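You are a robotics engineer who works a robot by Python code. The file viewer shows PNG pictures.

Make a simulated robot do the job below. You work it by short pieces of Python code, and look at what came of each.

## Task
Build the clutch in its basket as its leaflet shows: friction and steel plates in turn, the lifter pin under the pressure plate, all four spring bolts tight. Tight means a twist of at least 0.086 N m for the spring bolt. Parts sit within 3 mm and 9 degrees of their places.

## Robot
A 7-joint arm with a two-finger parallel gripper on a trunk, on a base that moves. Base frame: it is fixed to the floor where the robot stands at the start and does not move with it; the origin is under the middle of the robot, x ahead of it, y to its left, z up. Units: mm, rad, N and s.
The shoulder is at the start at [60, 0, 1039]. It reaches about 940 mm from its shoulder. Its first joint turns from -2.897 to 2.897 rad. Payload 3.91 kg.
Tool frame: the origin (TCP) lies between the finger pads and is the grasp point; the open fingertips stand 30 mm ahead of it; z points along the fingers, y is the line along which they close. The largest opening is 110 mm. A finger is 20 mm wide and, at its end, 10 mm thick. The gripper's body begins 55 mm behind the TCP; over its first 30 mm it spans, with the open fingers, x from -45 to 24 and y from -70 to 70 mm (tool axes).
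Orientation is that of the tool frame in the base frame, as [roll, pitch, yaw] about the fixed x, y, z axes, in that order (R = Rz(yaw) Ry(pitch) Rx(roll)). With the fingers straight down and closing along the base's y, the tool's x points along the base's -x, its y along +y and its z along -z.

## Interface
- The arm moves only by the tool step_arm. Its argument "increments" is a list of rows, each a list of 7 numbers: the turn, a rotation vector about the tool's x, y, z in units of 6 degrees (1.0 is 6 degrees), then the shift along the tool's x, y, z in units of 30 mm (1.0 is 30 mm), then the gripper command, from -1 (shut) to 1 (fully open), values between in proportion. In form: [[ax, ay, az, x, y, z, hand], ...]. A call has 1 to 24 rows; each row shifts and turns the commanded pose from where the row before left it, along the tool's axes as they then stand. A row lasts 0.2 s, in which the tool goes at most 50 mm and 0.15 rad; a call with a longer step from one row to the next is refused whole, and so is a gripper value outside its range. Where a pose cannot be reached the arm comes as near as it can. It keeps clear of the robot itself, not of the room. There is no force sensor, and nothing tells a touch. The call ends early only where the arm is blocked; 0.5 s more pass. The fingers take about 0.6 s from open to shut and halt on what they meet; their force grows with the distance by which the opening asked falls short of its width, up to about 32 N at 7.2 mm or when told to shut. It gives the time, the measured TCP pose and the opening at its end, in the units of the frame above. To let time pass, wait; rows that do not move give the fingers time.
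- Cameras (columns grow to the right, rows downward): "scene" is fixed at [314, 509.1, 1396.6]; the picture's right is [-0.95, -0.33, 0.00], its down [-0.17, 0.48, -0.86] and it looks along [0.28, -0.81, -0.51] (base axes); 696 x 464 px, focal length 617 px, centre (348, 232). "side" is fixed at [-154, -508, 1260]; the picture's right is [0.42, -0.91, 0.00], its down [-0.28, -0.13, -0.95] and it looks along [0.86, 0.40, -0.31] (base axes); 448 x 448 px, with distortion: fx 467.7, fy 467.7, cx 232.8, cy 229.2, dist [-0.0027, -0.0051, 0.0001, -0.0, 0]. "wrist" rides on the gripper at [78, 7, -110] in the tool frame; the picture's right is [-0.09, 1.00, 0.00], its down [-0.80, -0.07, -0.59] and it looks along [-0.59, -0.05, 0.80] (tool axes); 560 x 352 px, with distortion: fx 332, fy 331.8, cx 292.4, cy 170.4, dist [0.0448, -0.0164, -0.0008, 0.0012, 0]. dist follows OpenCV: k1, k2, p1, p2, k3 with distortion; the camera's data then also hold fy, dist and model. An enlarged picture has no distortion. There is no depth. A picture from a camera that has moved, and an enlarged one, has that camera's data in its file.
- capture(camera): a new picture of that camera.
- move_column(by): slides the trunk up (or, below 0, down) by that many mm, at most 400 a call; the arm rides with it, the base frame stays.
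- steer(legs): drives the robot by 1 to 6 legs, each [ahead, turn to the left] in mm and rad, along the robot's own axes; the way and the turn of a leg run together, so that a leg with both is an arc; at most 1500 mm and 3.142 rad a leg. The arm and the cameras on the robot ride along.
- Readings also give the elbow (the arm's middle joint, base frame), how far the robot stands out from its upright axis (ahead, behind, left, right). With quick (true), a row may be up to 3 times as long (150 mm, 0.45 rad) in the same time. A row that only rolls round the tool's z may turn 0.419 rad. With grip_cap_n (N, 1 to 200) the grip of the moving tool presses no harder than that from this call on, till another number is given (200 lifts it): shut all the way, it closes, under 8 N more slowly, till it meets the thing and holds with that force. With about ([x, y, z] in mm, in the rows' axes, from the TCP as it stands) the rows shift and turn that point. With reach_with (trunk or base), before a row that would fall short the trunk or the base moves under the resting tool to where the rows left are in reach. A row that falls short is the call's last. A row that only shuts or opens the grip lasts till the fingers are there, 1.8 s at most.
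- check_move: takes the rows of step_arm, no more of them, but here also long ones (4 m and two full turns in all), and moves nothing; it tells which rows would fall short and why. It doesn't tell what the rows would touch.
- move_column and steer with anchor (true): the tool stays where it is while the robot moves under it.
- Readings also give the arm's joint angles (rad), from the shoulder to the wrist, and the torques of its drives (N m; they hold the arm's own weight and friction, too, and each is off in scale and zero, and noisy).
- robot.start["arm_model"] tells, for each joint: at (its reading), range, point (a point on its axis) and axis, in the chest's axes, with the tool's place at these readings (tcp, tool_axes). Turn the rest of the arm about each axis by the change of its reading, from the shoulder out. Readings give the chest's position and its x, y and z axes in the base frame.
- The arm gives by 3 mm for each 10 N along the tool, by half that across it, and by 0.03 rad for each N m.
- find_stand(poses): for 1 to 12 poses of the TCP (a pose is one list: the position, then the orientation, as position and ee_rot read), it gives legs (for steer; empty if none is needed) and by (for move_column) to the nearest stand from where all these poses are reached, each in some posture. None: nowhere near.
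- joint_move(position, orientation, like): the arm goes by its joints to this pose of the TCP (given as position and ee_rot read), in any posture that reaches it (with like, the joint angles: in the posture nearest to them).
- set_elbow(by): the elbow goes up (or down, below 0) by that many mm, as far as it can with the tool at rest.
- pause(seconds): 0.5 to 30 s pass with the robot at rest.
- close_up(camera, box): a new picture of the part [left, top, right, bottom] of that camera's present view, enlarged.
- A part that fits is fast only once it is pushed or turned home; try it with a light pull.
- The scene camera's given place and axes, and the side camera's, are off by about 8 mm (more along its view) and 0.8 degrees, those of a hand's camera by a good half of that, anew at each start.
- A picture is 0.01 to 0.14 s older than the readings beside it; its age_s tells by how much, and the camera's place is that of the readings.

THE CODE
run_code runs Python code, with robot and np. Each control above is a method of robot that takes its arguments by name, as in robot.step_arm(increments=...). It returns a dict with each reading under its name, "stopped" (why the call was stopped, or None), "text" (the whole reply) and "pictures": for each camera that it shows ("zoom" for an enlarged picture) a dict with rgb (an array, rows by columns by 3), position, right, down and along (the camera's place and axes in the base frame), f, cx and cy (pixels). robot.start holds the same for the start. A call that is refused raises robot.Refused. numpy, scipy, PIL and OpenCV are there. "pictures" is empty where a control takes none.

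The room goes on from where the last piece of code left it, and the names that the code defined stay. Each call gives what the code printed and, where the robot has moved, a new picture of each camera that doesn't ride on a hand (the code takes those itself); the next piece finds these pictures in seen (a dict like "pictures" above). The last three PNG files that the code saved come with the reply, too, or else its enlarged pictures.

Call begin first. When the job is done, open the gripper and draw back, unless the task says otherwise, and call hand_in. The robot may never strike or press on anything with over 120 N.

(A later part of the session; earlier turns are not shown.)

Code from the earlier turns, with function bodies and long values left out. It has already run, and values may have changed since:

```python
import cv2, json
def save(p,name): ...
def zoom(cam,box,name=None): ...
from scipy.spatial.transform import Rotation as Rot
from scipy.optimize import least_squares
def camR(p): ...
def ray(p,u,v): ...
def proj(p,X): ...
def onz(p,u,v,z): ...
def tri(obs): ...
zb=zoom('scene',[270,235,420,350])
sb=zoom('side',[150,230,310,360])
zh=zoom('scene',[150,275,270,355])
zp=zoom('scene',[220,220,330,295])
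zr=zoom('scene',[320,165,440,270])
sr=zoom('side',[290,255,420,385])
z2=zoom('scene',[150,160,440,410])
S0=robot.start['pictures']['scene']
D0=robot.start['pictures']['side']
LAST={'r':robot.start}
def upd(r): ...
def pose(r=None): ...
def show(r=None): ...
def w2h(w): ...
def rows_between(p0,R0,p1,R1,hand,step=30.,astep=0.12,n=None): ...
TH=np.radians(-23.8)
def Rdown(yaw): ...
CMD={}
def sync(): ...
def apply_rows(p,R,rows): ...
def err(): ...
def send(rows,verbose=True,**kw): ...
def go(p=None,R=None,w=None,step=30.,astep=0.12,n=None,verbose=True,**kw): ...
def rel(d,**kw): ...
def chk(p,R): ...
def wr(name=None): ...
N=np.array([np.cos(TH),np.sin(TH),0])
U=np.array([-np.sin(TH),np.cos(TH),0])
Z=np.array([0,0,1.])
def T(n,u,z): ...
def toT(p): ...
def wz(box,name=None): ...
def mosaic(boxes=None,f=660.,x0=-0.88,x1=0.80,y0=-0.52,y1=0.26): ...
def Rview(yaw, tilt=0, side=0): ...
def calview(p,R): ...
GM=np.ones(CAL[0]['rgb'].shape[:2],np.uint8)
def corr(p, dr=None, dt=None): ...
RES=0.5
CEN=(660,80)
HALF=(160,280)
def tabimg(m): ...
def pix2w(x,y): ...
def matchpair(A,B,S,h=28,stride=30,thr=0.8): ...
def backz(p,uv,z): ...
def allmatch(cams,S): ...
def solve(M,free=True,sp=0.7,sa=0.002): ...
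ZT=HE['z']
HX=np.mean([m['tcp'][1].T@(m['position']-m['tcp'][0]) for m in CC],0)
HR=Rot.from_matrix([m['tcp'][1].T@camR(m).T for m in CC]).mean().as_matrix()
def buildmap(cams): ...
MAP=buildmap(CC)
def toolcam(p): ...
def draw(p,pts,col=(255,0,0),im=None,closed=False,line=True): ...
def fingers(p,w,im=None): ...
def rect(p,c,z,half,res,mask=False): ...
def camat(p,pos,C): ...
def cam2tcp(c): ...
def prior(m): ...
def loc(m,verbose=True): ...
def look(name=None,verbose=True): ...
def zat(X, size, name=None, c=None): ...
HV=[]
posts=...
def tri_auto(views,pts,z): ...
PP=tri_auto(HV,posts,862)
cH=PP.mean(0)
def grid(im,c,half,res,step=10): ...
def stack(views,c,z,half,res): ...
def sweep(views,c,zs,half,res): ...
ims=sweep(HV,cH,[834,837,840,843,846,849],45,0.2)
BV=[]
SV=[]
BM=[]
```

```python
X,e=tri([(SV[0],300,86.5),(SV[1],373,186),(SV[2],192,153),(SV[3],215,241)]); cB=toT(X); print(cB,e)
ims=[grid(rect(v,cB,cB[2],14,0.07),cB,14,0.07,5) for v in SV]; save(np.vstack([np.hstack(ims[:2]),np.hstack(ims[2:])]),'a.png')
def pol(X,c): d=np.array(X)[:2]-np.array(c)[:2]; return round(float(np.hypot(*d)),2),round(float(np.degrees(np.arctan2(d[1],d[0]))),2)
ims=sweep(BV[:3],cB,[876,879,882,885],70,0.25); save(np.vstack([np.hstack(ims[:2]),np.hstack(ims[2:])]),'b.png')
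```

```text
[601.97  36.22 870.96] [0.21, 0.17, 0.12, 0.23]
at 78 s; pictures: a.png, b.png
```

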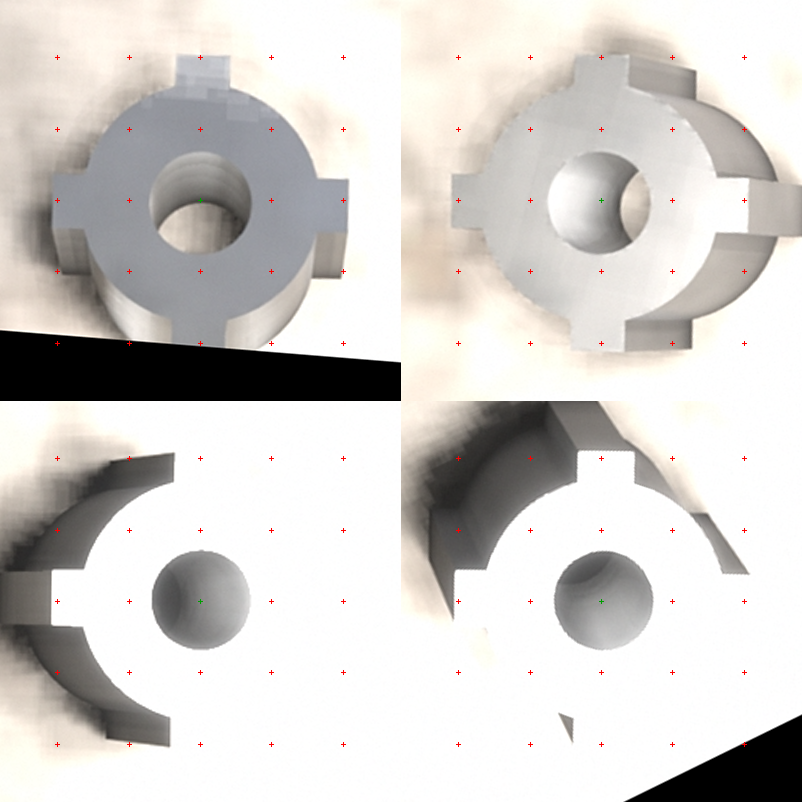

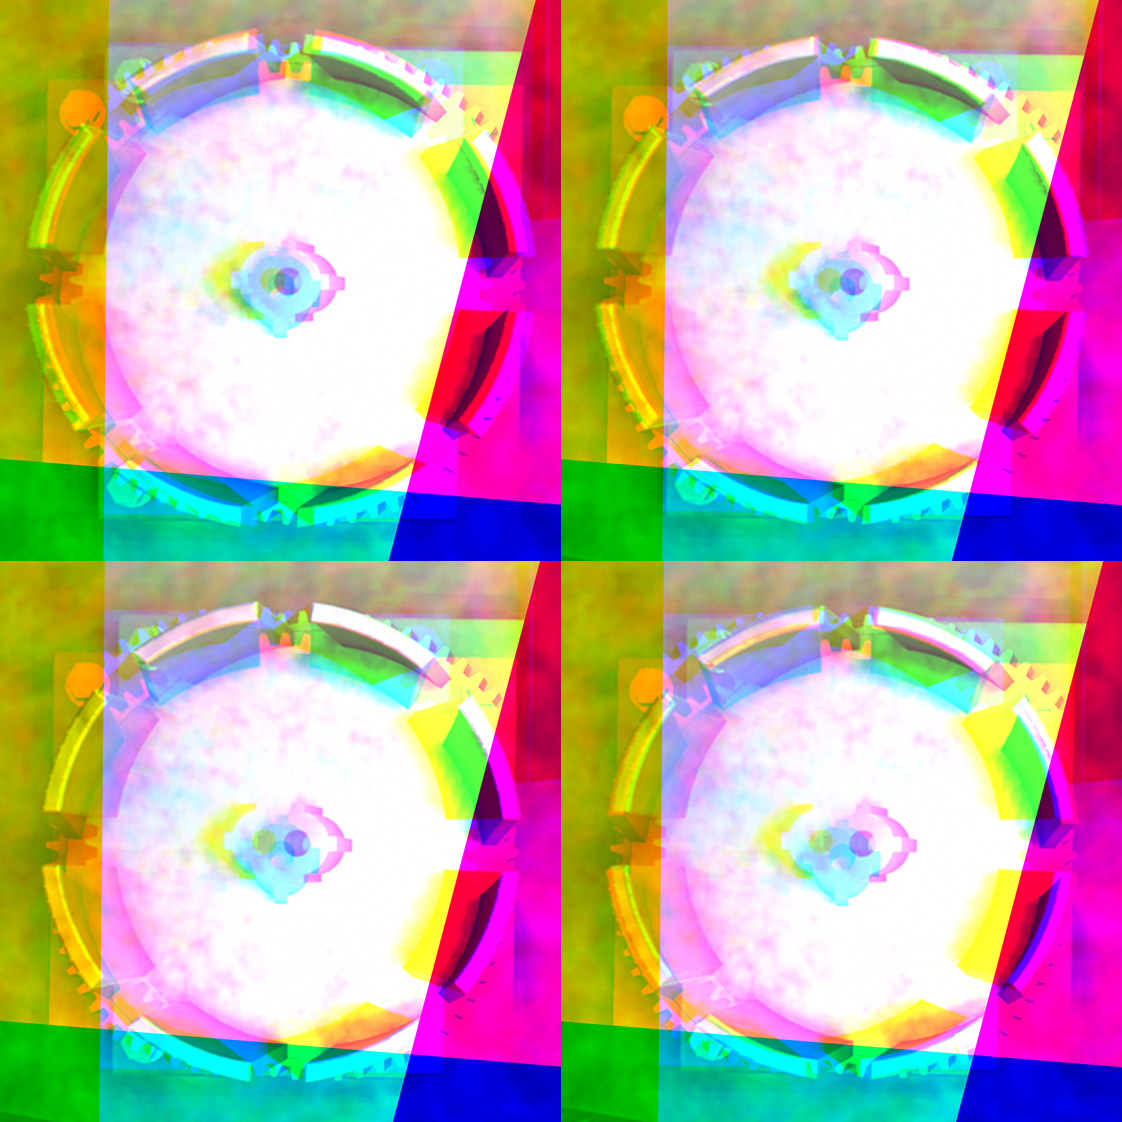

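```python
PV=[]
for yaw,tilt in ((-1.5,0.0),(0,0.1),(1.4,0.0)):
    go(T(590,250,950),Rview(TH+yaw,tilt),verbose=False); c=look(); PV.append(zat(T(590,252,835),90))
NV=[]
for yaw,tilt in ((1.2,0.0),(0,0.1),(-1.3,0.0)):
    go(T(745,80,965),Rview(TH+yaw,tilt),verbose=False); c=look(); NV.append(zat(T(768,85,855),70))
save(np.vstack([np.hstack([a['rgb'],b['rgb']]) for a,b in zip(PV,NV)]),'a.png')
```

```text
loc n 236 res 0.07 dprior [ 0.95  0.24  1.4   0.76  0.44 -0.55] tcpT [591.6  253.63 949.5 ] -cmd [ 1.6   3.63 -0.5 ] [-0.2  -0.05 -0.25]
loc n 238 res 0.08 dprior [ 0.06 -0.47  0.82  0.84  0.05 -0.16] tcpT [591.71 253.   950.4 ] -cmd [1.71 3.   0.4 ] [ 0.14 -0.3  -0.01]
loc n 124 res 0.06 dprior [ 0.05  0.02 -2.5   0.1  -0.29 -0.49] tcpT [591.96 253.74 950.45] -cmd [1.96 3.74 0.45] [ 0.04 -0.13 -0.02]
loc n 135 res 0.08 dprior [-0.34  0.04 -0.98  0.45  0.28 -0.32] tcpT [746.31  81.55 966.02] -cmd [1.31 1.55 1.02] [ 0.19 -0.15  0.1 ]
loc n 54 res 0.05 dprior [-0.12  1.18  2.01 -0.78 -0.28 -0.55] tcpT [747.59  82.65 966.  ] -cmd [2.59 2.65 1.  ] [-0.35 -0.2   0.01]
loc n 99 res 0.05 dprior [ 0.65 -0.2  -0.32 -1.38  0.15  0.42] tcpT [746.43  81.96 966.03] -cmd [1.43 1.96 1.03] [-0.05 -0.21 -0.42]
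at 94 s; pictures: scene, side, a.png
```

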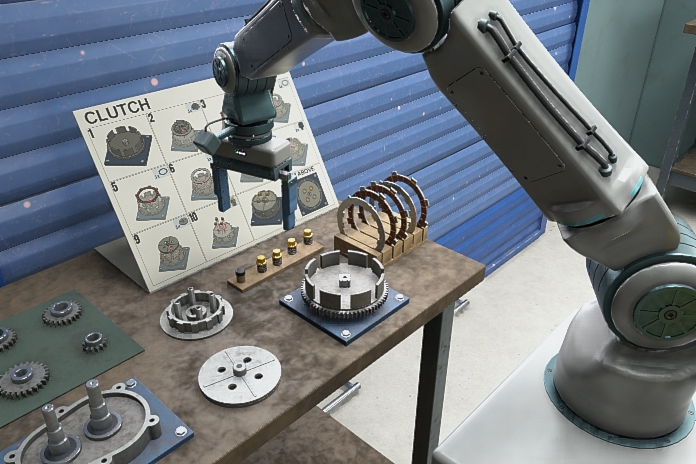

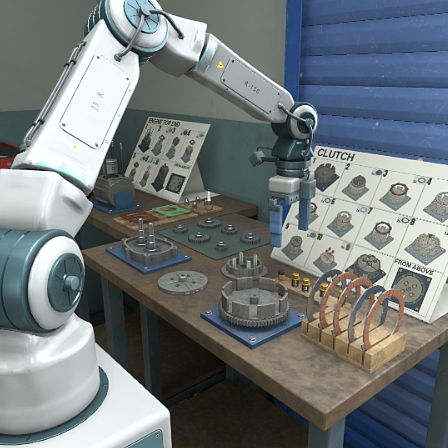

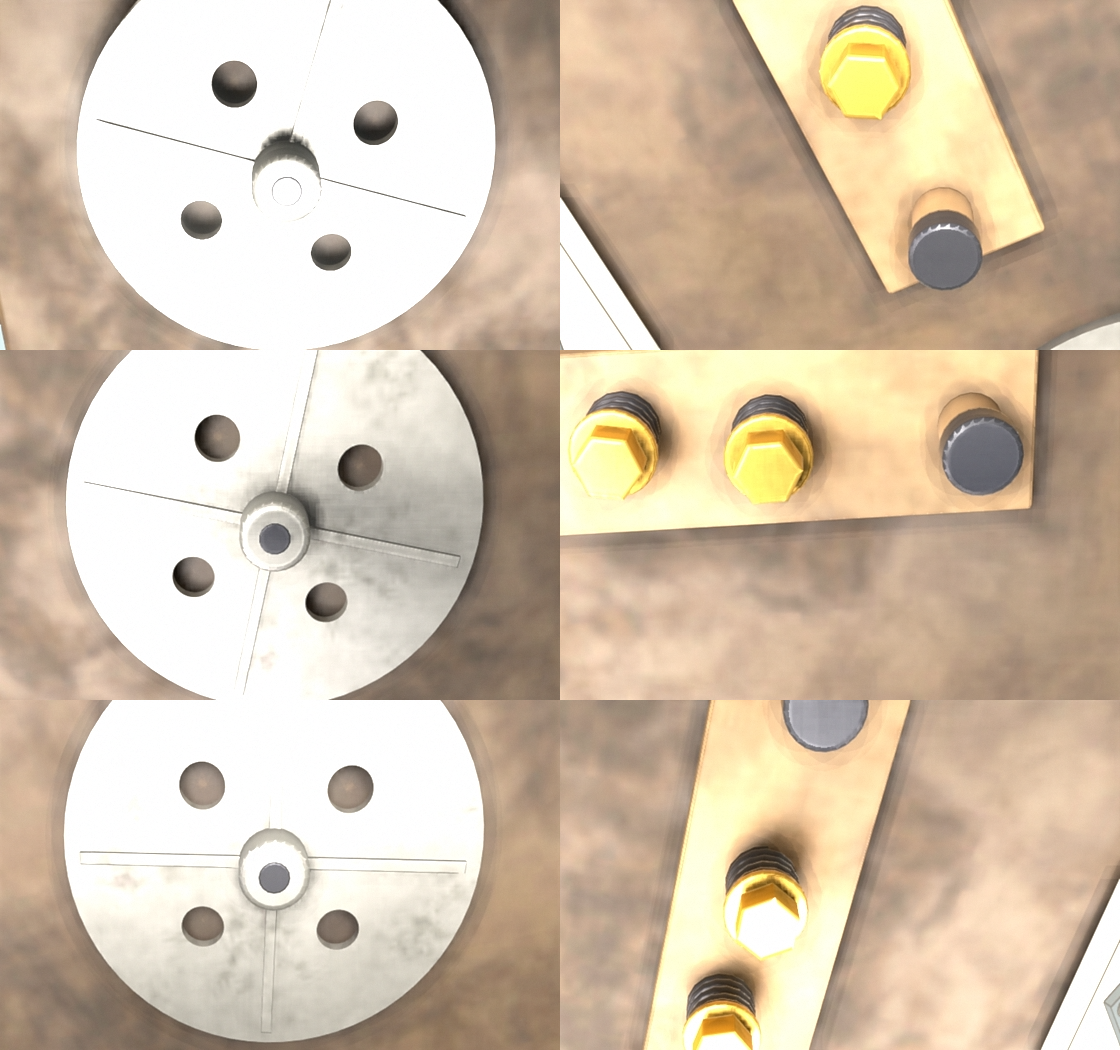

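```python
holes=[[(234,84),(375.5,122),(201,220),(331,252)],[(217,88),(360,117),(193.5,227),(326,252)],[(202,85),(350.5,88),(203,226),(337.5,229)]]
PH=tri_auto(PV,holes,830); cP=PH.mean(0); print(cP,[pol(p,cP) for p in PH])
X,e=tri([(PV[0],286.5,191),(PV[1],274.5,188),(PV[2],274,178)]); kP=toT(X); print('knob',kP,e)
X,e=tri([(NV[0],385.5,258),(NV[1],422.5,106),(NV[2],265,12)]); cN=toT(X); print('pin',cN,e)
X,e=tri([(NV[0],304,88),(NV[1],208,124),(NV[2],208,229)]); cb1=toT(X); print('bolt1',cb1,e)
def Tw(p): return T(*p)
for nm,v in (('z2',z2),('sb',sb)): print(nm,proj(v,[Tw(p) for p in PH]),proj(v,[Tw(p) for p in PP]),proj(v,[Tw(kP),Tw(cB),Tw(cN),Tw(cb1)]))
print(proj(zh,[Tw(p) for p in PP]))
ims=[grid(rect(v,cN,cN[2],14,0.07),cN,14,0.07,5) for v in NV[:2]]+[grid(rect(v,cb1,cb1[2],14,0.07),cb1,14,0.07,5) for v in NV[:2]]+[grid(rect(v,kP,kP[2],14,0.07),kP,14,0.07,5) for v in PV[1:]]
save(np.vstack([np.hstack(ims[:3]),np.hstack(ims[3:])]),'a.png')
save(grid(rect(PV[2],cP,cP[2],60,0.15),cP,60,0.15,10),'b.png')
save(cv2.resize(sb['rgb'],None,fx=2,fy=2,interpolation=cv2.INTER_CUBIC),'c.png')
```

```text
[578.78 272.95 829.68] [0.08, 0.08, 0.07]
[614.19 262.91 829.6 ] [0.05, 0.12, 0.1]
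[568.66 237.54 829.62] [0.09, 0.21, 0.15]
[604.09 227.51 829.72] [0.07, 0.18, 0.13]
[591.43 250.23 829.66] [(26.01, 119.11), (26.06, 29.13), (26.06, -150.87), (26.01, -60.87)]
knob [591.41 250.24 842.06] [0.07, 0.07, 0.11]
pin [757.61 113.3  851.07] [0.08, 0.34, 0.27]
bolt1 [755.89  71.44 855.98] [0.04, 0.04, 0.02]
z2 [[230.02 417.86]
 [210.1  385.68]
 [279.64 398.03]
 [258.45 366.94]] [[166.27 268.44]
 [191.75 242.55]
 [152.22 232.78]
 [125.56 258.53]] [[243.03 378.54]
 [441.52 209.92]
 [246.24 196.35]
 [284.88 172.73]]
sb [[ 55.71 186.71]
 [100.01 178.55]
 [ 70.7  205.11]
 [116.16 196.19]] [[228.87 127.87]
 [269.47 136.29]
 [288.48 121.15]
 [248.51 113.48]] [[ 85.09 176.86]
 [284.85 233.1 ]
 [362.12 163.01]
 [401.25 174.42]]
[[273.04 171.96]
 [352.64  91.06]
 [229.13  60.53]
 [145.83 140.98]]
at 94 s; pictures: a.png, b.png, c.png
```

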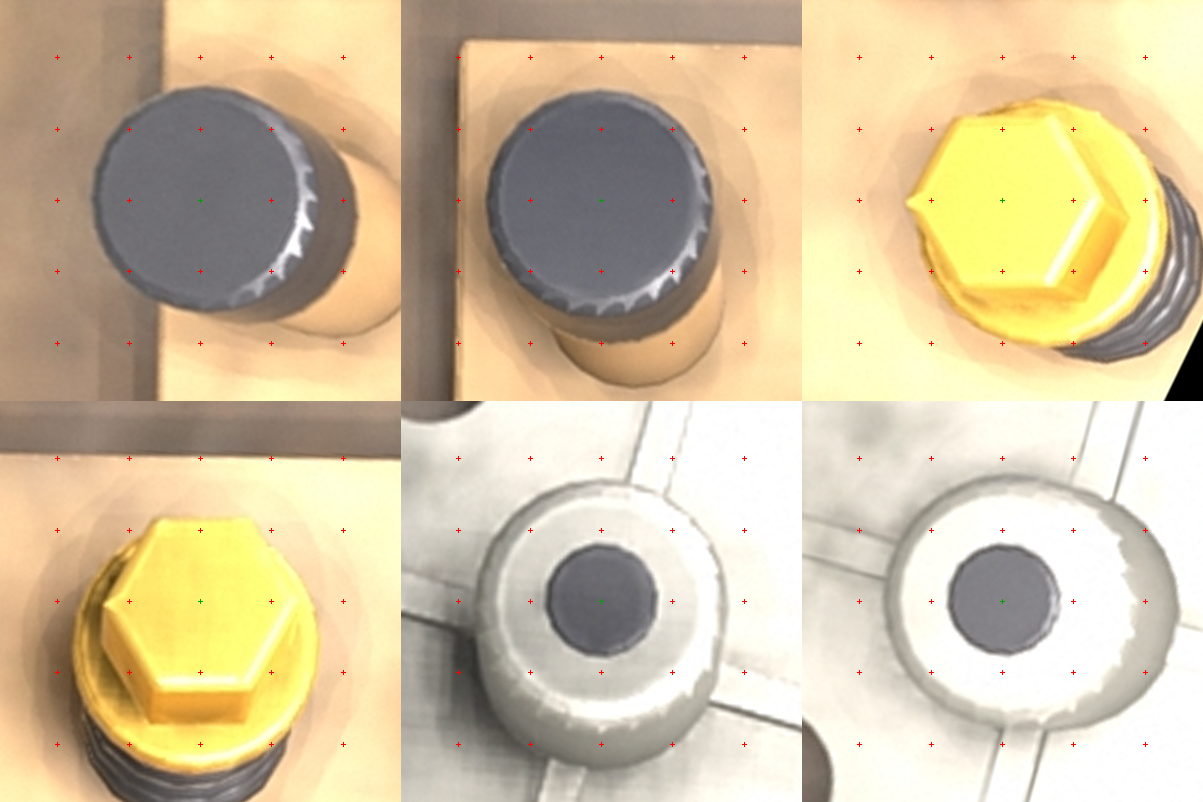

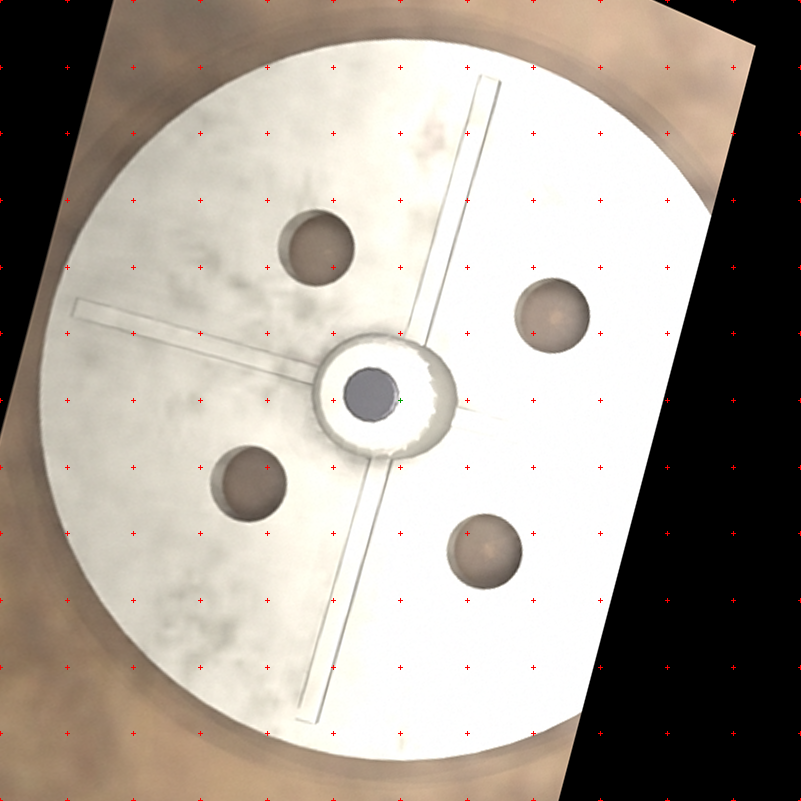

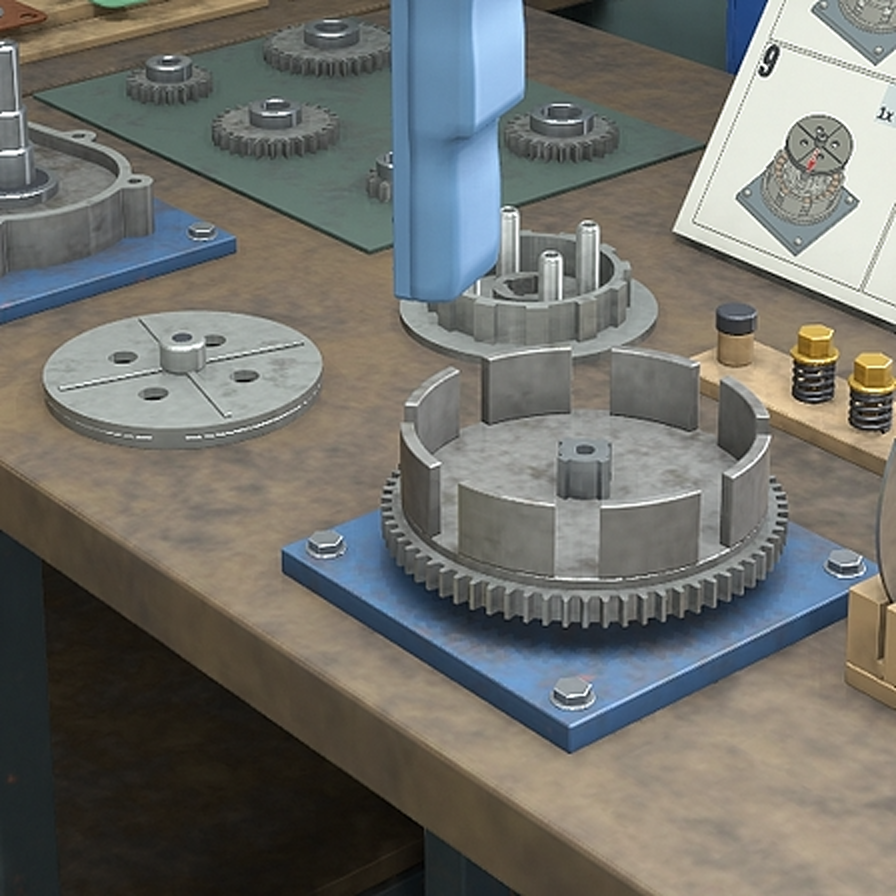

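```python
FIX={}
def fixc(p,name):
    pos,C=FIX[name]; return camat(p,pos,C)
def solvefix(name,obs,base):
    C0=camR(base).T; u_,_,v_=np.linalg.svd(C0); C0=u_@v_
    def mk(x): return base['position']+x[3:],Rot.from_rotvec(x[:3]*1e-3).as_matrix()@C0
    def f(x):
        pos,C=mk(x); r=[]
        for v,X,uv,sd in obs:
            d=(proj(camat(v,pos,C),X)-np.atleast_2d(uv))*np.linalg.norm(np.atleast_2d(X)-pos,axis=1)[:,None]/v['f']/sd; d=d.ravel(); r.append(d/np.sqrt(np.sqrt(1+d*d)))
        return np.r_[np.concatenate(r),x[:3]/14,x[3:]/10]
    s=least_squares(f,np.zeros(6)); FIX[name]=mk(s.x); print(name,s.x,np.median(np.abs(s.fun[:-6])),np.abs(s.fun[:-6]).max())
OS=[(z2,[Tw(p) for p in PH],[(232,420.5),(211.5,388.5),(281,401),(260,370.5)],.4),(zh,[Tw(p) for p in PP],[(281,189),(357,108),(234,78),(153,158)],.25),(zb,[Tw(cB)],[(346,170)],.2),(zp,[Tw(cN),Tw(cb1)],[(134,309),(262,231)],.3)]
OD=[(sb,[Tw(p) for p in (PH[0],PH[2],PH[3],PP[1],PP[2],PP[3],cB,cN,cb1,kP)],np.array([(122,357),(152,393),(245,376),(551,253),(589,223),(510,208),(585,449),(737,310),(815,329),(183,337)])/2-.25,.3)]
solvefix('scene',OS,S0); solvefix('side',OD,D0)
def tabimg2(m):
    im,mk=rect(m,CEN,ZT,HALF,RES,True); ok=cv2.erode((mk*(MAP[1]>0)).astype(np.uint8),np.ones((9,9),np.uint8)).astype(np.float32)
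    g=np.log(im[...,1].astype(np.float32)+1); a=cv2.GaussianBlur(g*ok,(0,0),1.5)/(cv2.GaussianBlur(ok,(0,0),1.5)+1e-6); b=cv2.GaussianBlur(g*ok,(0,0),9)/(cv2.GaussianBlur(ok,(0,0),9)+1e-6)
    return ((a-b)*ok).astype(np.float32),ok
for nm,vs,O,base in (('scene',[z2,zb,zh],OS,S0),('side',[sb,sr,zoom('side',[220,310,350,420])],OD,D0)):
    for v in vs:
        c=fixc(v,nm); o=matchpair(tabimg2(c),MAP,6,h=24,stride=16,thr=0.75); print(len(o))
        if len(o): O.append((v,np.array([pix2w(*k[2:]) for k in o]),proj(c,[pix2w(*k[:2]) for k in o]),0.5))
    solvefix(nm,O,base)
def circ(c,r,z,a0=0,a1=360,n=90):
    a=np.radians(np.linspace(a0,a1,n)); return np.array([T(c[0]+r*np.cos(t),c[1]+r*np.sin(t),z) for t in a])
v=fixc(zb,'scene'); im=draw(v,circ(cB,55.5,881.5)); im=draw(v,circ(cB,55.5,858),im=im,col=(0,200,0)); im=draw(v,circ(cB,8.3,858),im=im,col=(0,200,0)); save(cv2.resize(im,None,fx=1.5,fy=1.5),'a.png')
v=fixc(zh,'scene'); im=draw(v,circ(cH,54,821)); im=draw(v,circ(cH,54,825),im=im); im=draw(v,circ(cH,35,841),im=im,col=(0,200,0)); im=draw(v,circ(cH,42.5,841),im=im,col=(0,200,0)); im=draw(v,circ(cH,15,833),im=im,col=(0,0,255));save(cv2.resize(im,None,fx=1.5,fy=1.5),'b.png')
```

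```text
scene [-16.36   3.05  -5.18   1.6   17.08   1.64] 0.42124698644810754 1.201178851643814
side [ 0.27 10.65 -0.47  1.88  4.34  1.2 ] 0.43993907166711493 2.0750283340157285
427
125
46
scene [-12.06   3.28  -3.82   0.48  14.45   4.68] 0.21269590062411659 1.5112074991102584
173
70
137
side [-0.39  5.83 -0.91  1.8   5.63 -2.99] 0.15344313168401202 1.772065175969713
at 94 s; pictures: a.png, b.png
```

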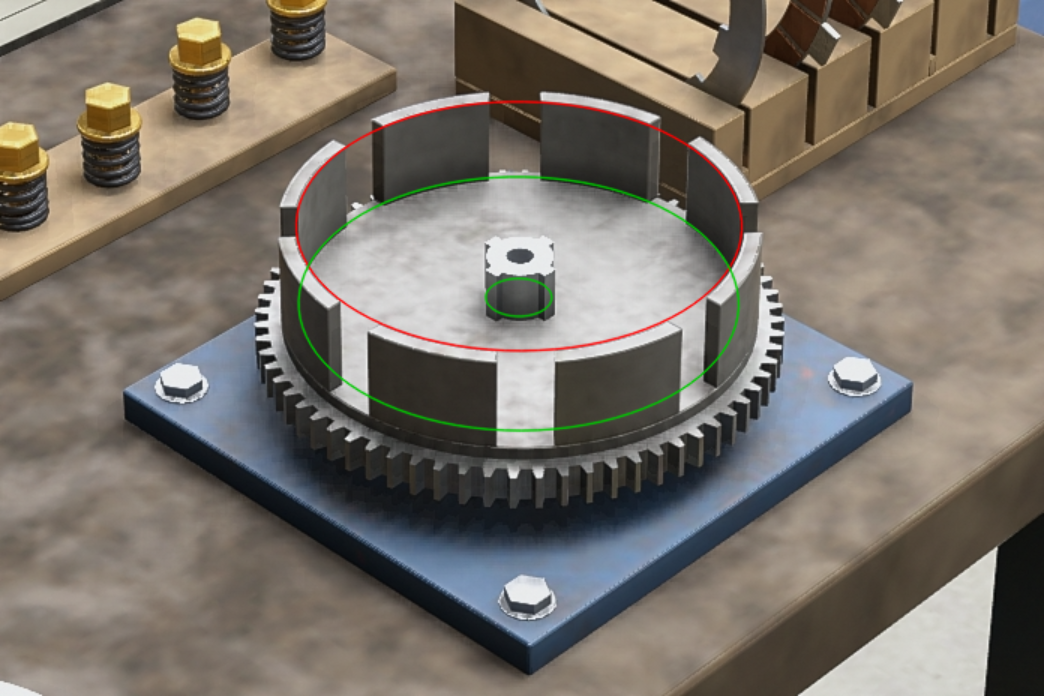

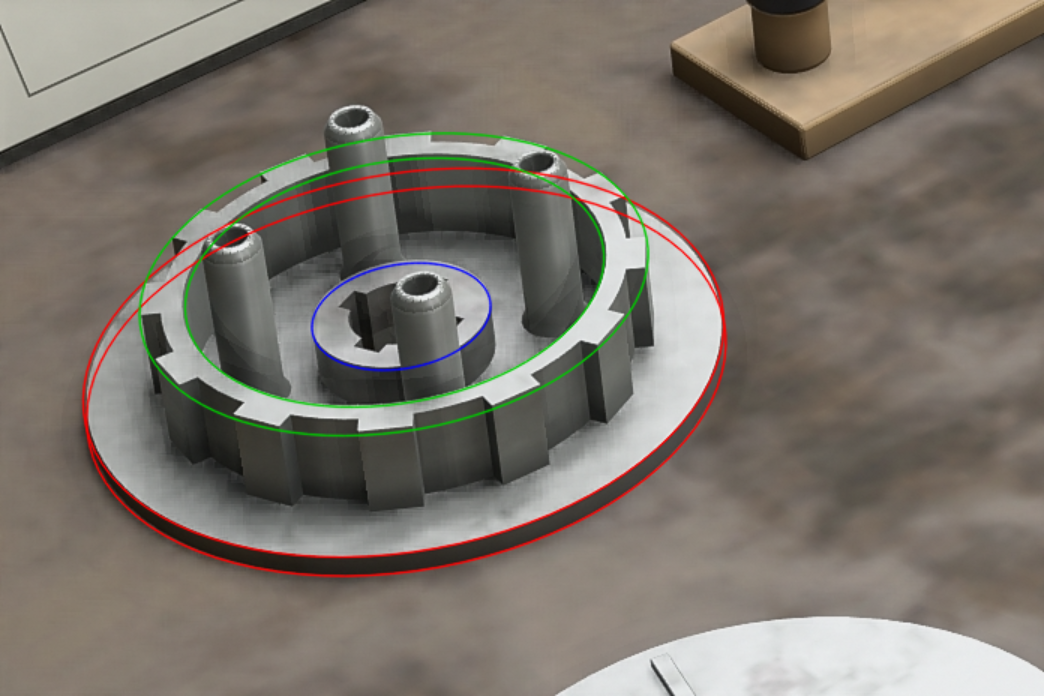

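```python
RV=[]
go(T(660,40,1040),Rview(TH-0.9,0.0),verbose=False)
go(T(660,0,1010),Rview(TH-1.57,-0.25),verbose=False); c=look(); RV.append(zat(T(685,-85,885),130))
go(T(640,-100,1030),Rview(TH-0.3,0.1),verbose=False); c=look('a.png'); RV.append(zat(T(685,-130,915),130)); RM=[c]
go(T(640,-240,1030),Rview(TH+0.8,0.0),verbose=False); c=look(); RV.append(zat(T(685,-180,885),130)); RM.append(c)
go(T(660,-270,990),Rview(TH+1.57,-0.25),verbose=False); c=look(); RV.append(zat(T(685,-190,885),130)); RM.append(c)
save(np.vstack([np.hstack([RV[0]['rgb'],RV[1]['rgb']]),np.hstack([RV[2]['rgb'],RV[3]['rgb']])]),'b.png'); show()
```

```text
loc n 117 res 0.06 dprior [ 1.6   0.64 -1.82 -0.57  0.49  0.72] tcpT [ 659.89    2.76 1011.4 ] -cmd [-0.11  2.76  1.4 ] [-0.15 -0.24  0.  ]
loc n 102 res 0.08 dprior [ 0.1  -0.03  1.4  -0.22  0.29 -0.7 ] tcpT [ 640.64  -97.29 1030.36] -cmd [0.64 2.71 0.36] [ 0.08 -0.27  0.16]
loc n 129 res 0.13 dprior [-0.83  0.38 -1.51  0.12  1.77 -1.1 ] tcpT [ 641.31 -235.74 1029.95] -cmd [ 1.31  4.26 -0.05] [-0.27 -0.23 -0.15]
loc n 48 res 0.12 dprior [-0.59  0.87 -2.19  0.51  1.78 -0.15] tcpT [ 660.67 -266.72  990.5 ] -cmd [0.67 3.28 0.5 ] [ 0.06 -0.05 -0.13]
t 105.3 pos [495.9, -513.8, 990.2] rot [-3.141, 0.253, -1.986] grip 109.8 stopped None
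  q [0.489, 0.585, -0.166, 1.529, 0.318, 1.204, -2.347] tau [-0.86, -19.44, -0.62, -6.42, 0.19, 0.12, 0.01] elbow [326.9, -275.1, 1334.8] base [127.0, -58.2, -0.417] chest [128.5, -58.0, 1038.9]
at 105 s; pictures: scene, side, a.png, b.png
```

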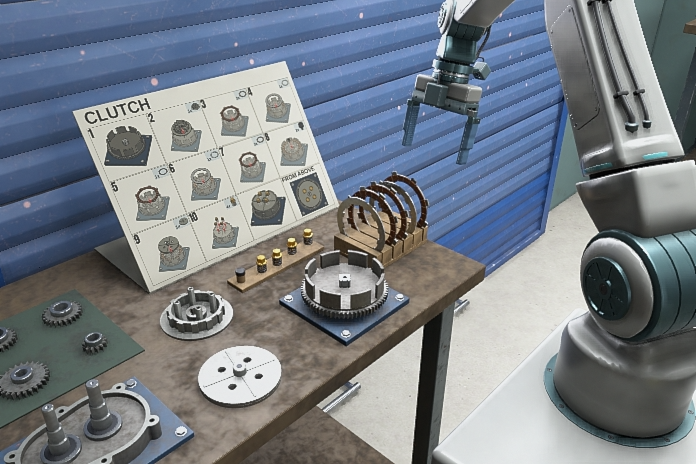

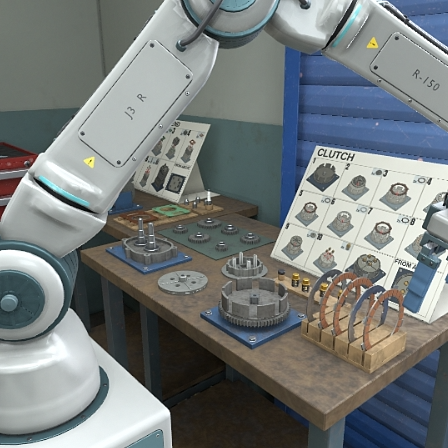

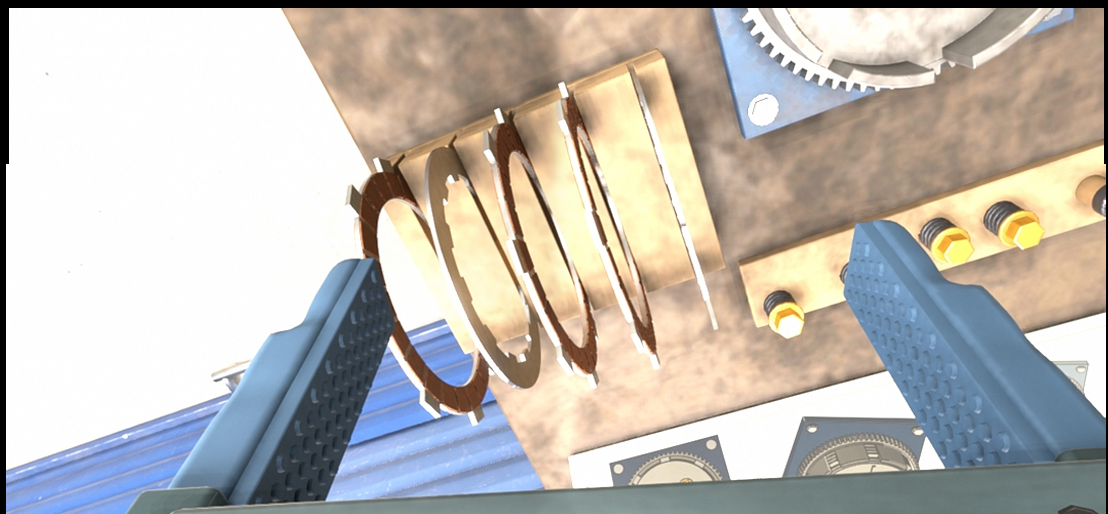

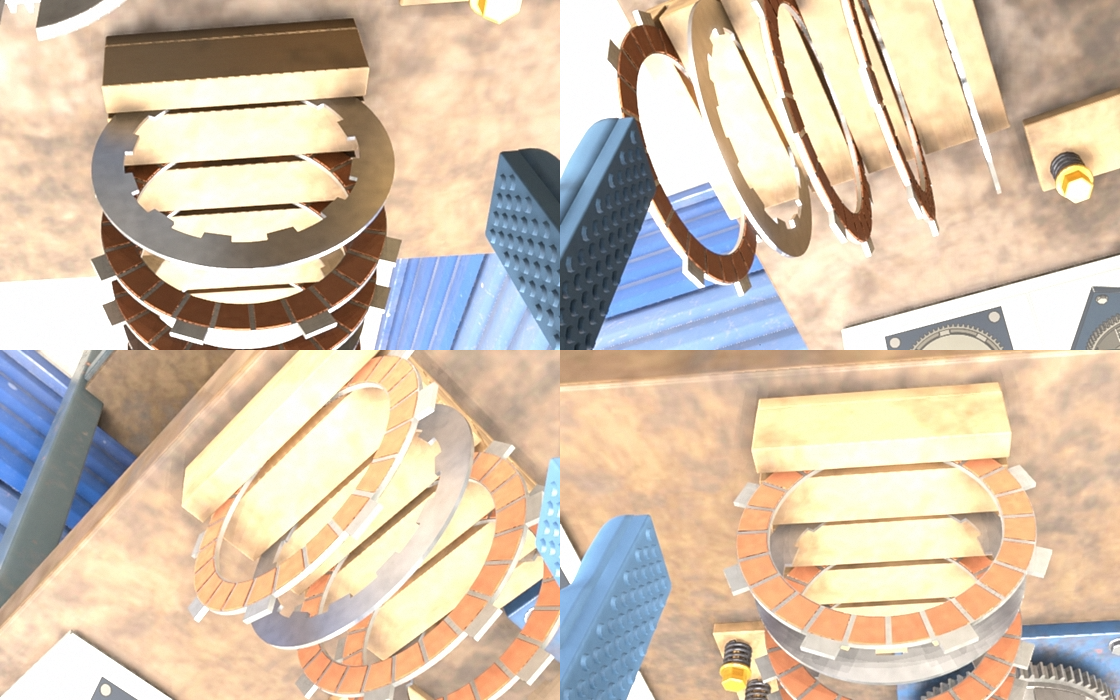

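```python
ZR=fixc(zr,'scene'); SR=fixc(sr,'side')
for nm,ob in (('right front top',[(ZR,557,271),(SR,280,343),(RV[3],450,82)]),('left front top',[(ZR,338,405),(SR,40,226),(RV[0],104,83)]),('left back top',[(ZR,145,311),(RV[0],369,68),(RV[1],450,127)]),('right back top',[(SR,402,267),(RV[3],194,103),(RV[2],182,140)])):
    X,e=tri(ob); print(nm,toT(X),e)
def rectp(p,o,ex,ey,half,res):
    hx,hy=(half,half) if np.isscalar(half) else half
    xs=-hx+np.arange(int(round(2*hx/res))+1)*res; ys=hy-np.arange(int(round(2*hy/res))+1)*res
    xx,yy=np.meshgrid(xs,ys); X=o+xx.reshape(-1,1)*ex+yy.reshape(-1,1)*ey
    uv=proj(p,X).reshape(xx.shape+(2,)).astype(np.float32)
    return cv2.remap(p['rgb'],uv[...,0],uv[...,1],cv2.INTER_CUBIC)
TH2=np.radians(-1.0); N2=np.cos(TH2)*N+np.sin(TH2)*U; U2=-np.sin(TH2)*N+np.cos(TH2)*U
ims=[grid(rectp(v,T(680,u_,882),N2,Z,65,0.25),0,65,0.25) for v,u_ in ((RV[0],-80),(ZR,-80),(RV[3],-183),(SR,-183))]
save(np.vstack([np.hstack(ims[:2]),np.hstack(ims[2:])]),'a.png')
```

```text
right front top [ 618.97 -200.98  854.56] [0.2, 0.54, 0.52]
left front top [620.29 -62.88 853.19] [1.27, 0.43, 1.21]
left back top [720.04 -63.98 854.13] [0.69, 0.38, 0.58]
right back top [ 713.42 -205.88  857.37] [0.87, 3.15, 3.34]
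at 105 s; pictures: a.png
```

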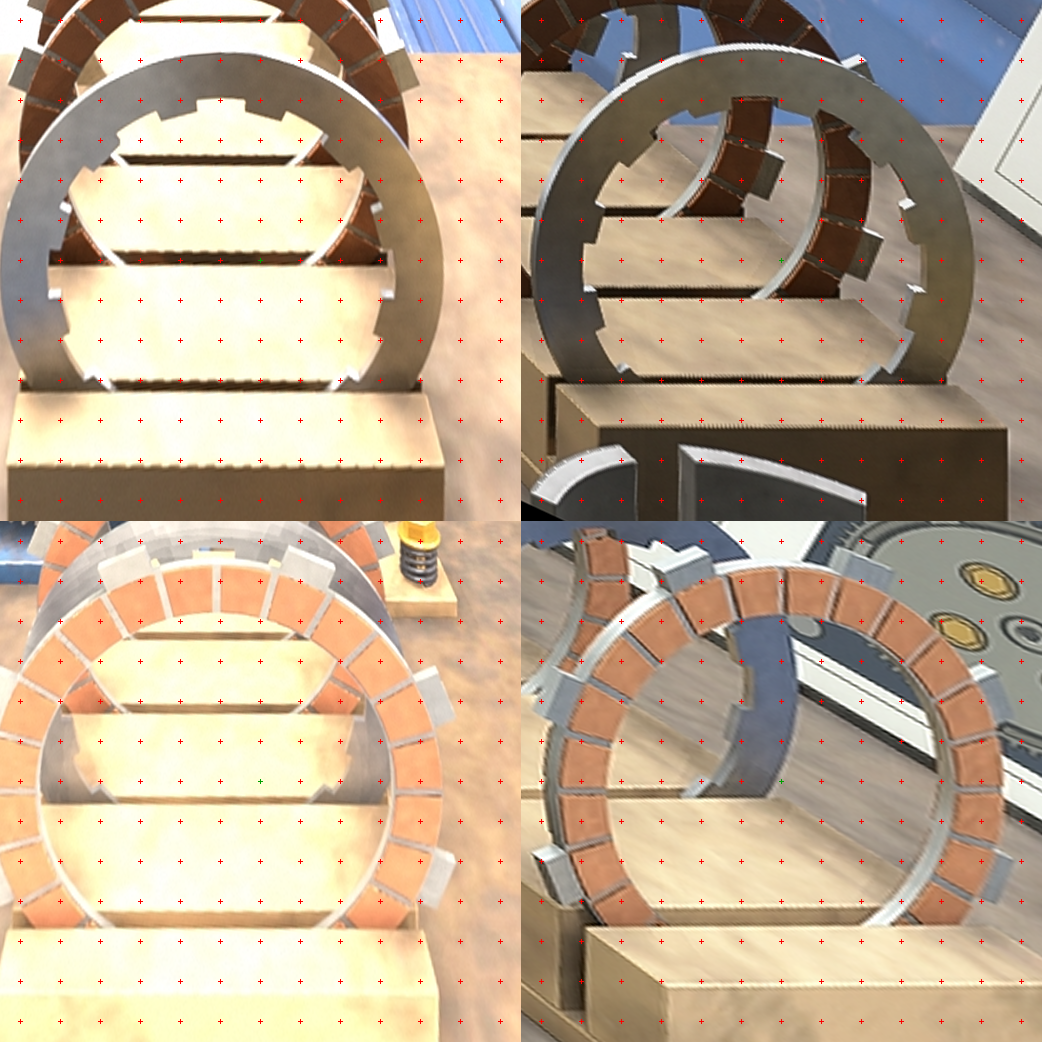

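```python
def resync(c=None):
    CMD['p'],CMD['R']=cam2tcp(c or LAST['cam'])
resync()
def seg(c,r0,r1,ang,wd,z):
    a=np.radians(ang); e=np.array([np.cos(a),np.sin(a)]); t=np.array([-e[1],e[0]])
    return np.array([T(*(np.array(c[:2])+r*e+s*wd/2*t),z) for r,s in ((r0,-1),(r1,-1),(r1,1),(r0,1))])
def ortho(c,half,res):
    # a far camera that matches rect()
    hn,hu=(half,half) if np.isscalar(half) else half
    return {'position':T(c[0],c[1],1e7),'right':-U,'down':-N,'along':-Z,'f':(1e7-850)/res,'cx':hu/res,'cy':hn/res}
def hubdraw(v,c,ang,z0,im):
    for k in range(12): im=draw(v,seg(c,38.5,42,ang+30*k,10,z0+20.7),im=im)
    im=draw(v,circ(c,35,z0+20.7),im=im); return im
o=ortho(cH,48,0.12)
ims=[hubdraw(o,cH,-22.9,821,rect(v,cH,841.7,48,0.12)) for v in (HV[0],HV[1])]; save(np.hstack(ims),'a.png')
o=ortho(cH,16,0.05); ims=[]
for v in HV[:2]:
    im=rect(v,cH,833,16,0.05); im=draw(o,circ(cH,8.8,833),im=im)
    for k in range(4): im=draw(o,seg(cH,8.5,11,22.1+90*k,4.8,833),im=im)
    ims.append(im)
save(np.hstack(ims),'b.png')
RH=np.array([Z,N2,U2]).T
print(np.linalg.det(RH))
for u_ in (-260,-210,-160):
    print(chk(T(670,u_,882),RH))
e=Rot.from_matrix(RH).as_euler('xyz')
print(robot.find_stand(poses=[[*map(float,T(670,u_,882)),*map(float,e)] for u_ in (-260,-160)])['text'])
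```

```text
1.0
would fall short: row 7, 8, 9, 10, 11, 12 (row 7: joint 2, 7 at its end (1 is at the shoulder); short by 3.0 mm and 0.07 rad; another posture of the arm reaches the last pose; with reach_with the robot looks for a place from which the rows are in reach)
would fall short: row 8, 9, 10, 11, 12 (row 8: joint 2, 7 at its end (1 is at the shoulder); short by 12.0 mm and 0.279 rad; another posture of the arm reaches the last pose; with reach_with the robot looks for a place from which the rows are in reach)
would fall short: row 8, 9, 10, 11, 12 (row 8: joint 2, 7 at its end (1 is at the shoulder); short by 12.0 mm and 0.244 rad; another posture of the arm reaches the last pose; with reach_with the robot looks for a place from which the rows are in reach)
legs: [[0.0, -0.785], [106.1, 0.0], [0.0, 0.785]]
by: 0.0
at 105 s; pictures: scene, side, a.png, b.png
```

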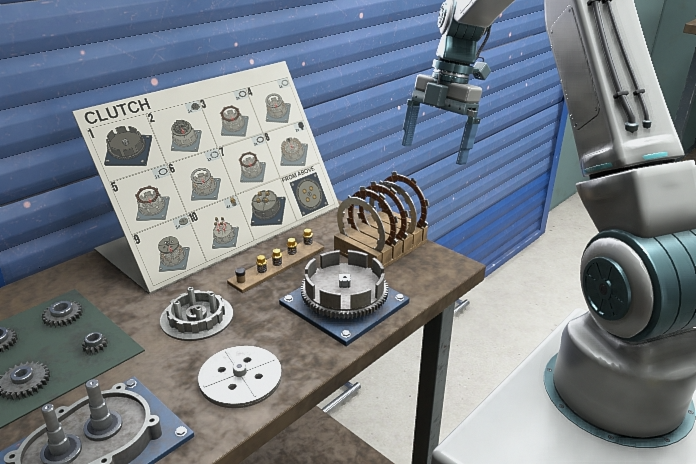

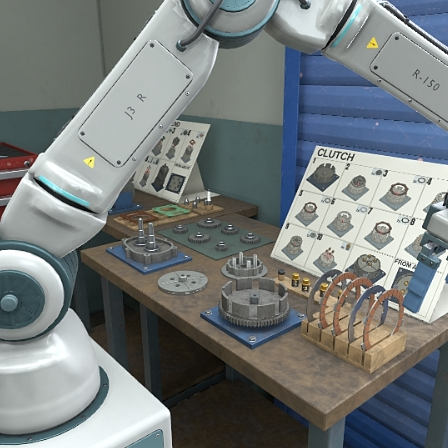

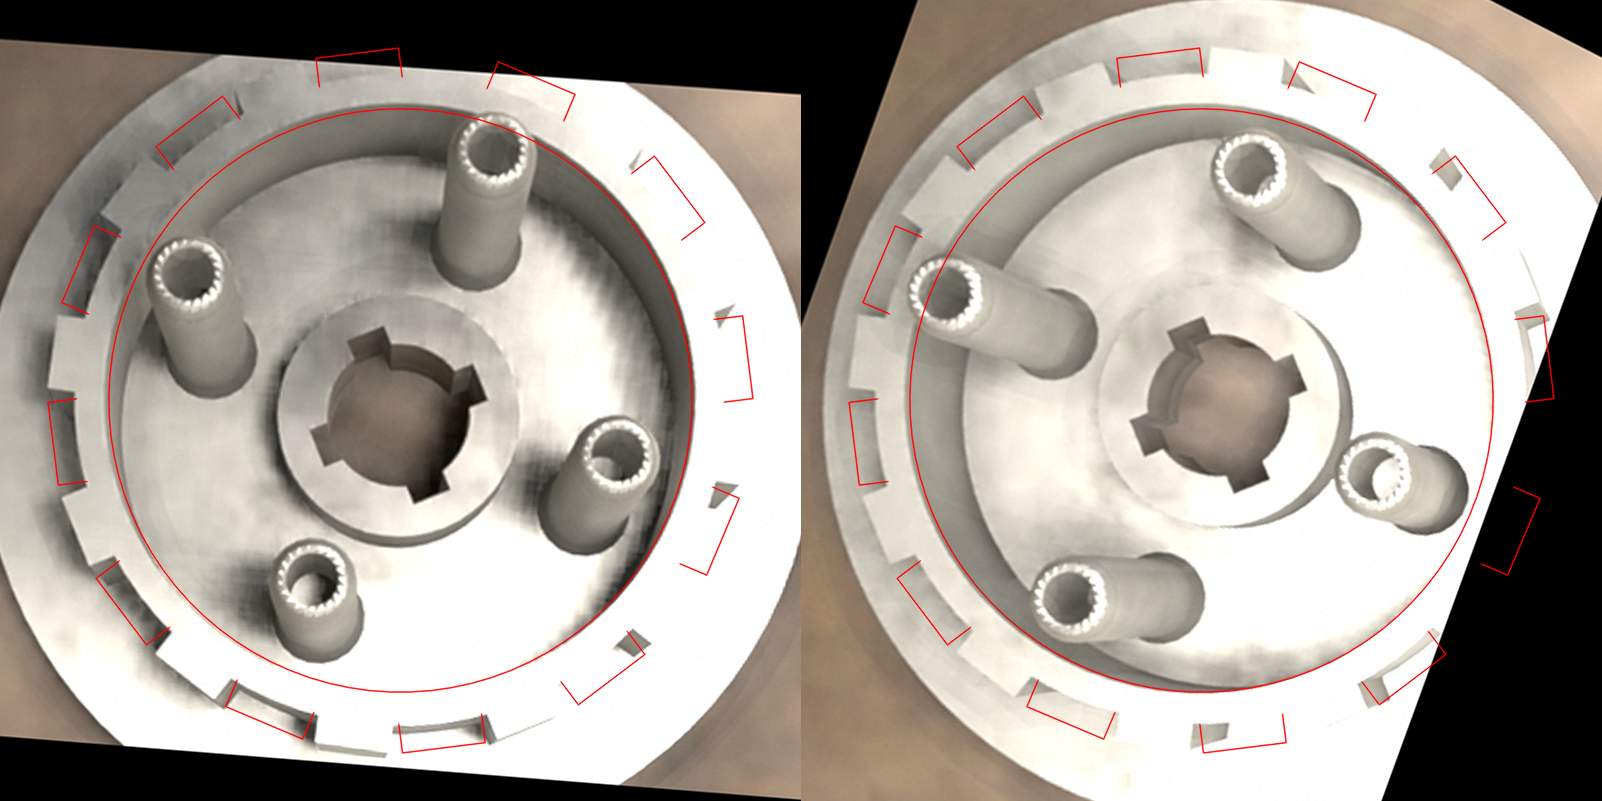

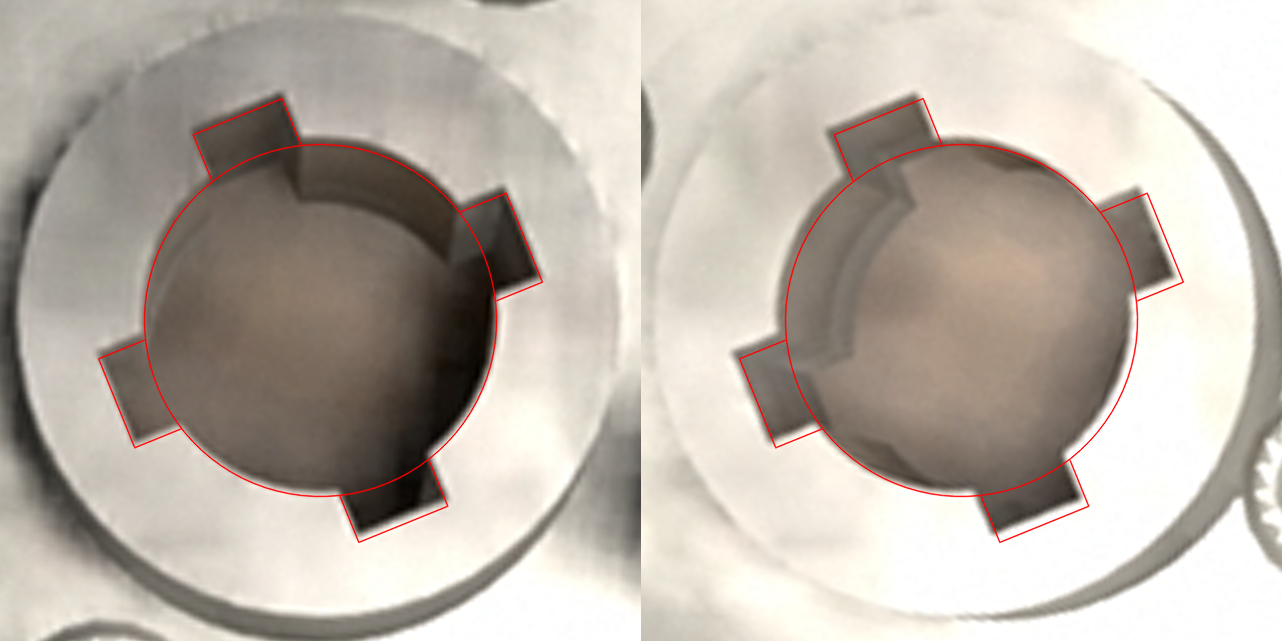

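```python
Sf=fixc(S0,'scene');Df=fixc(D0,'side')
print('leaflet',toT(tri([(Sf,150,292),(Df,271,256)])[0]),toT(tri([(Sf,73,109),(Df,318,146)])[0]), toT(onz(Sf,338,211,821)))
def Ry(deg): return Rdown(TH+np.radians(deg))
def servo(p,R,tol=0.25,atol=0.2,it=3,name=None,w=None):
    for k in range(it):
        go(p,R,w=w,verbose=False); upd(robot.pause(seconds=0.5)); c=look(name,verbose=False)
        pp,RR=cam2tcp(c); e=toT(pp-p); a=toT(np.degrees(Rot.from_matrix(RR@R.T).as_rotvec()))
        print('servo',k,'n',c['nloc'],'err',e,a)
        if c['nloc']<15: break
        resync(c)
        if np.abs(e[:2]).max()<tol and np.abs(a).max()<atol: break
    return c
go(T(640,-200,1040),Ry(40),verbose=False)
go(T(680,100,1020),Ry(22.1),verbose=False)
cH=np.array([740.0,213.5,857.6])
c=servo(T(cH[0],cH[1],900),Ry(22.1),w=96,name='a.png')
c=servo(T(cH[0],cH[1],860),Ry(22.1),w=96,name='b.png',it=2)
```

```text
leaflet [843.07 228.68 826.22] [ 994.57  220.86 1085.87] [ 817.99 -178.36  821.  ]
servo 0 n 48 err [ 0.79  0.56 -1.27] [-0.25 -0.17  0.01]
servo 1 n 48 err [ 0.35 -0.24  1.14] [0.04 0.23 0.04]
servo 2 n 47 err [-0.1  -0.17  0.11] [ 0.02 -0.49 -0.02]
servo 0 n 21 err [ 0.77 -0.53  0.79] [0.03 0.22 0.03]
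servo 1 n 21 err [-0.62 -0.34 -0.53] [0.08 0.21 0.  ]
at 117 s; pictures: scene, side, a.png, b.png
```

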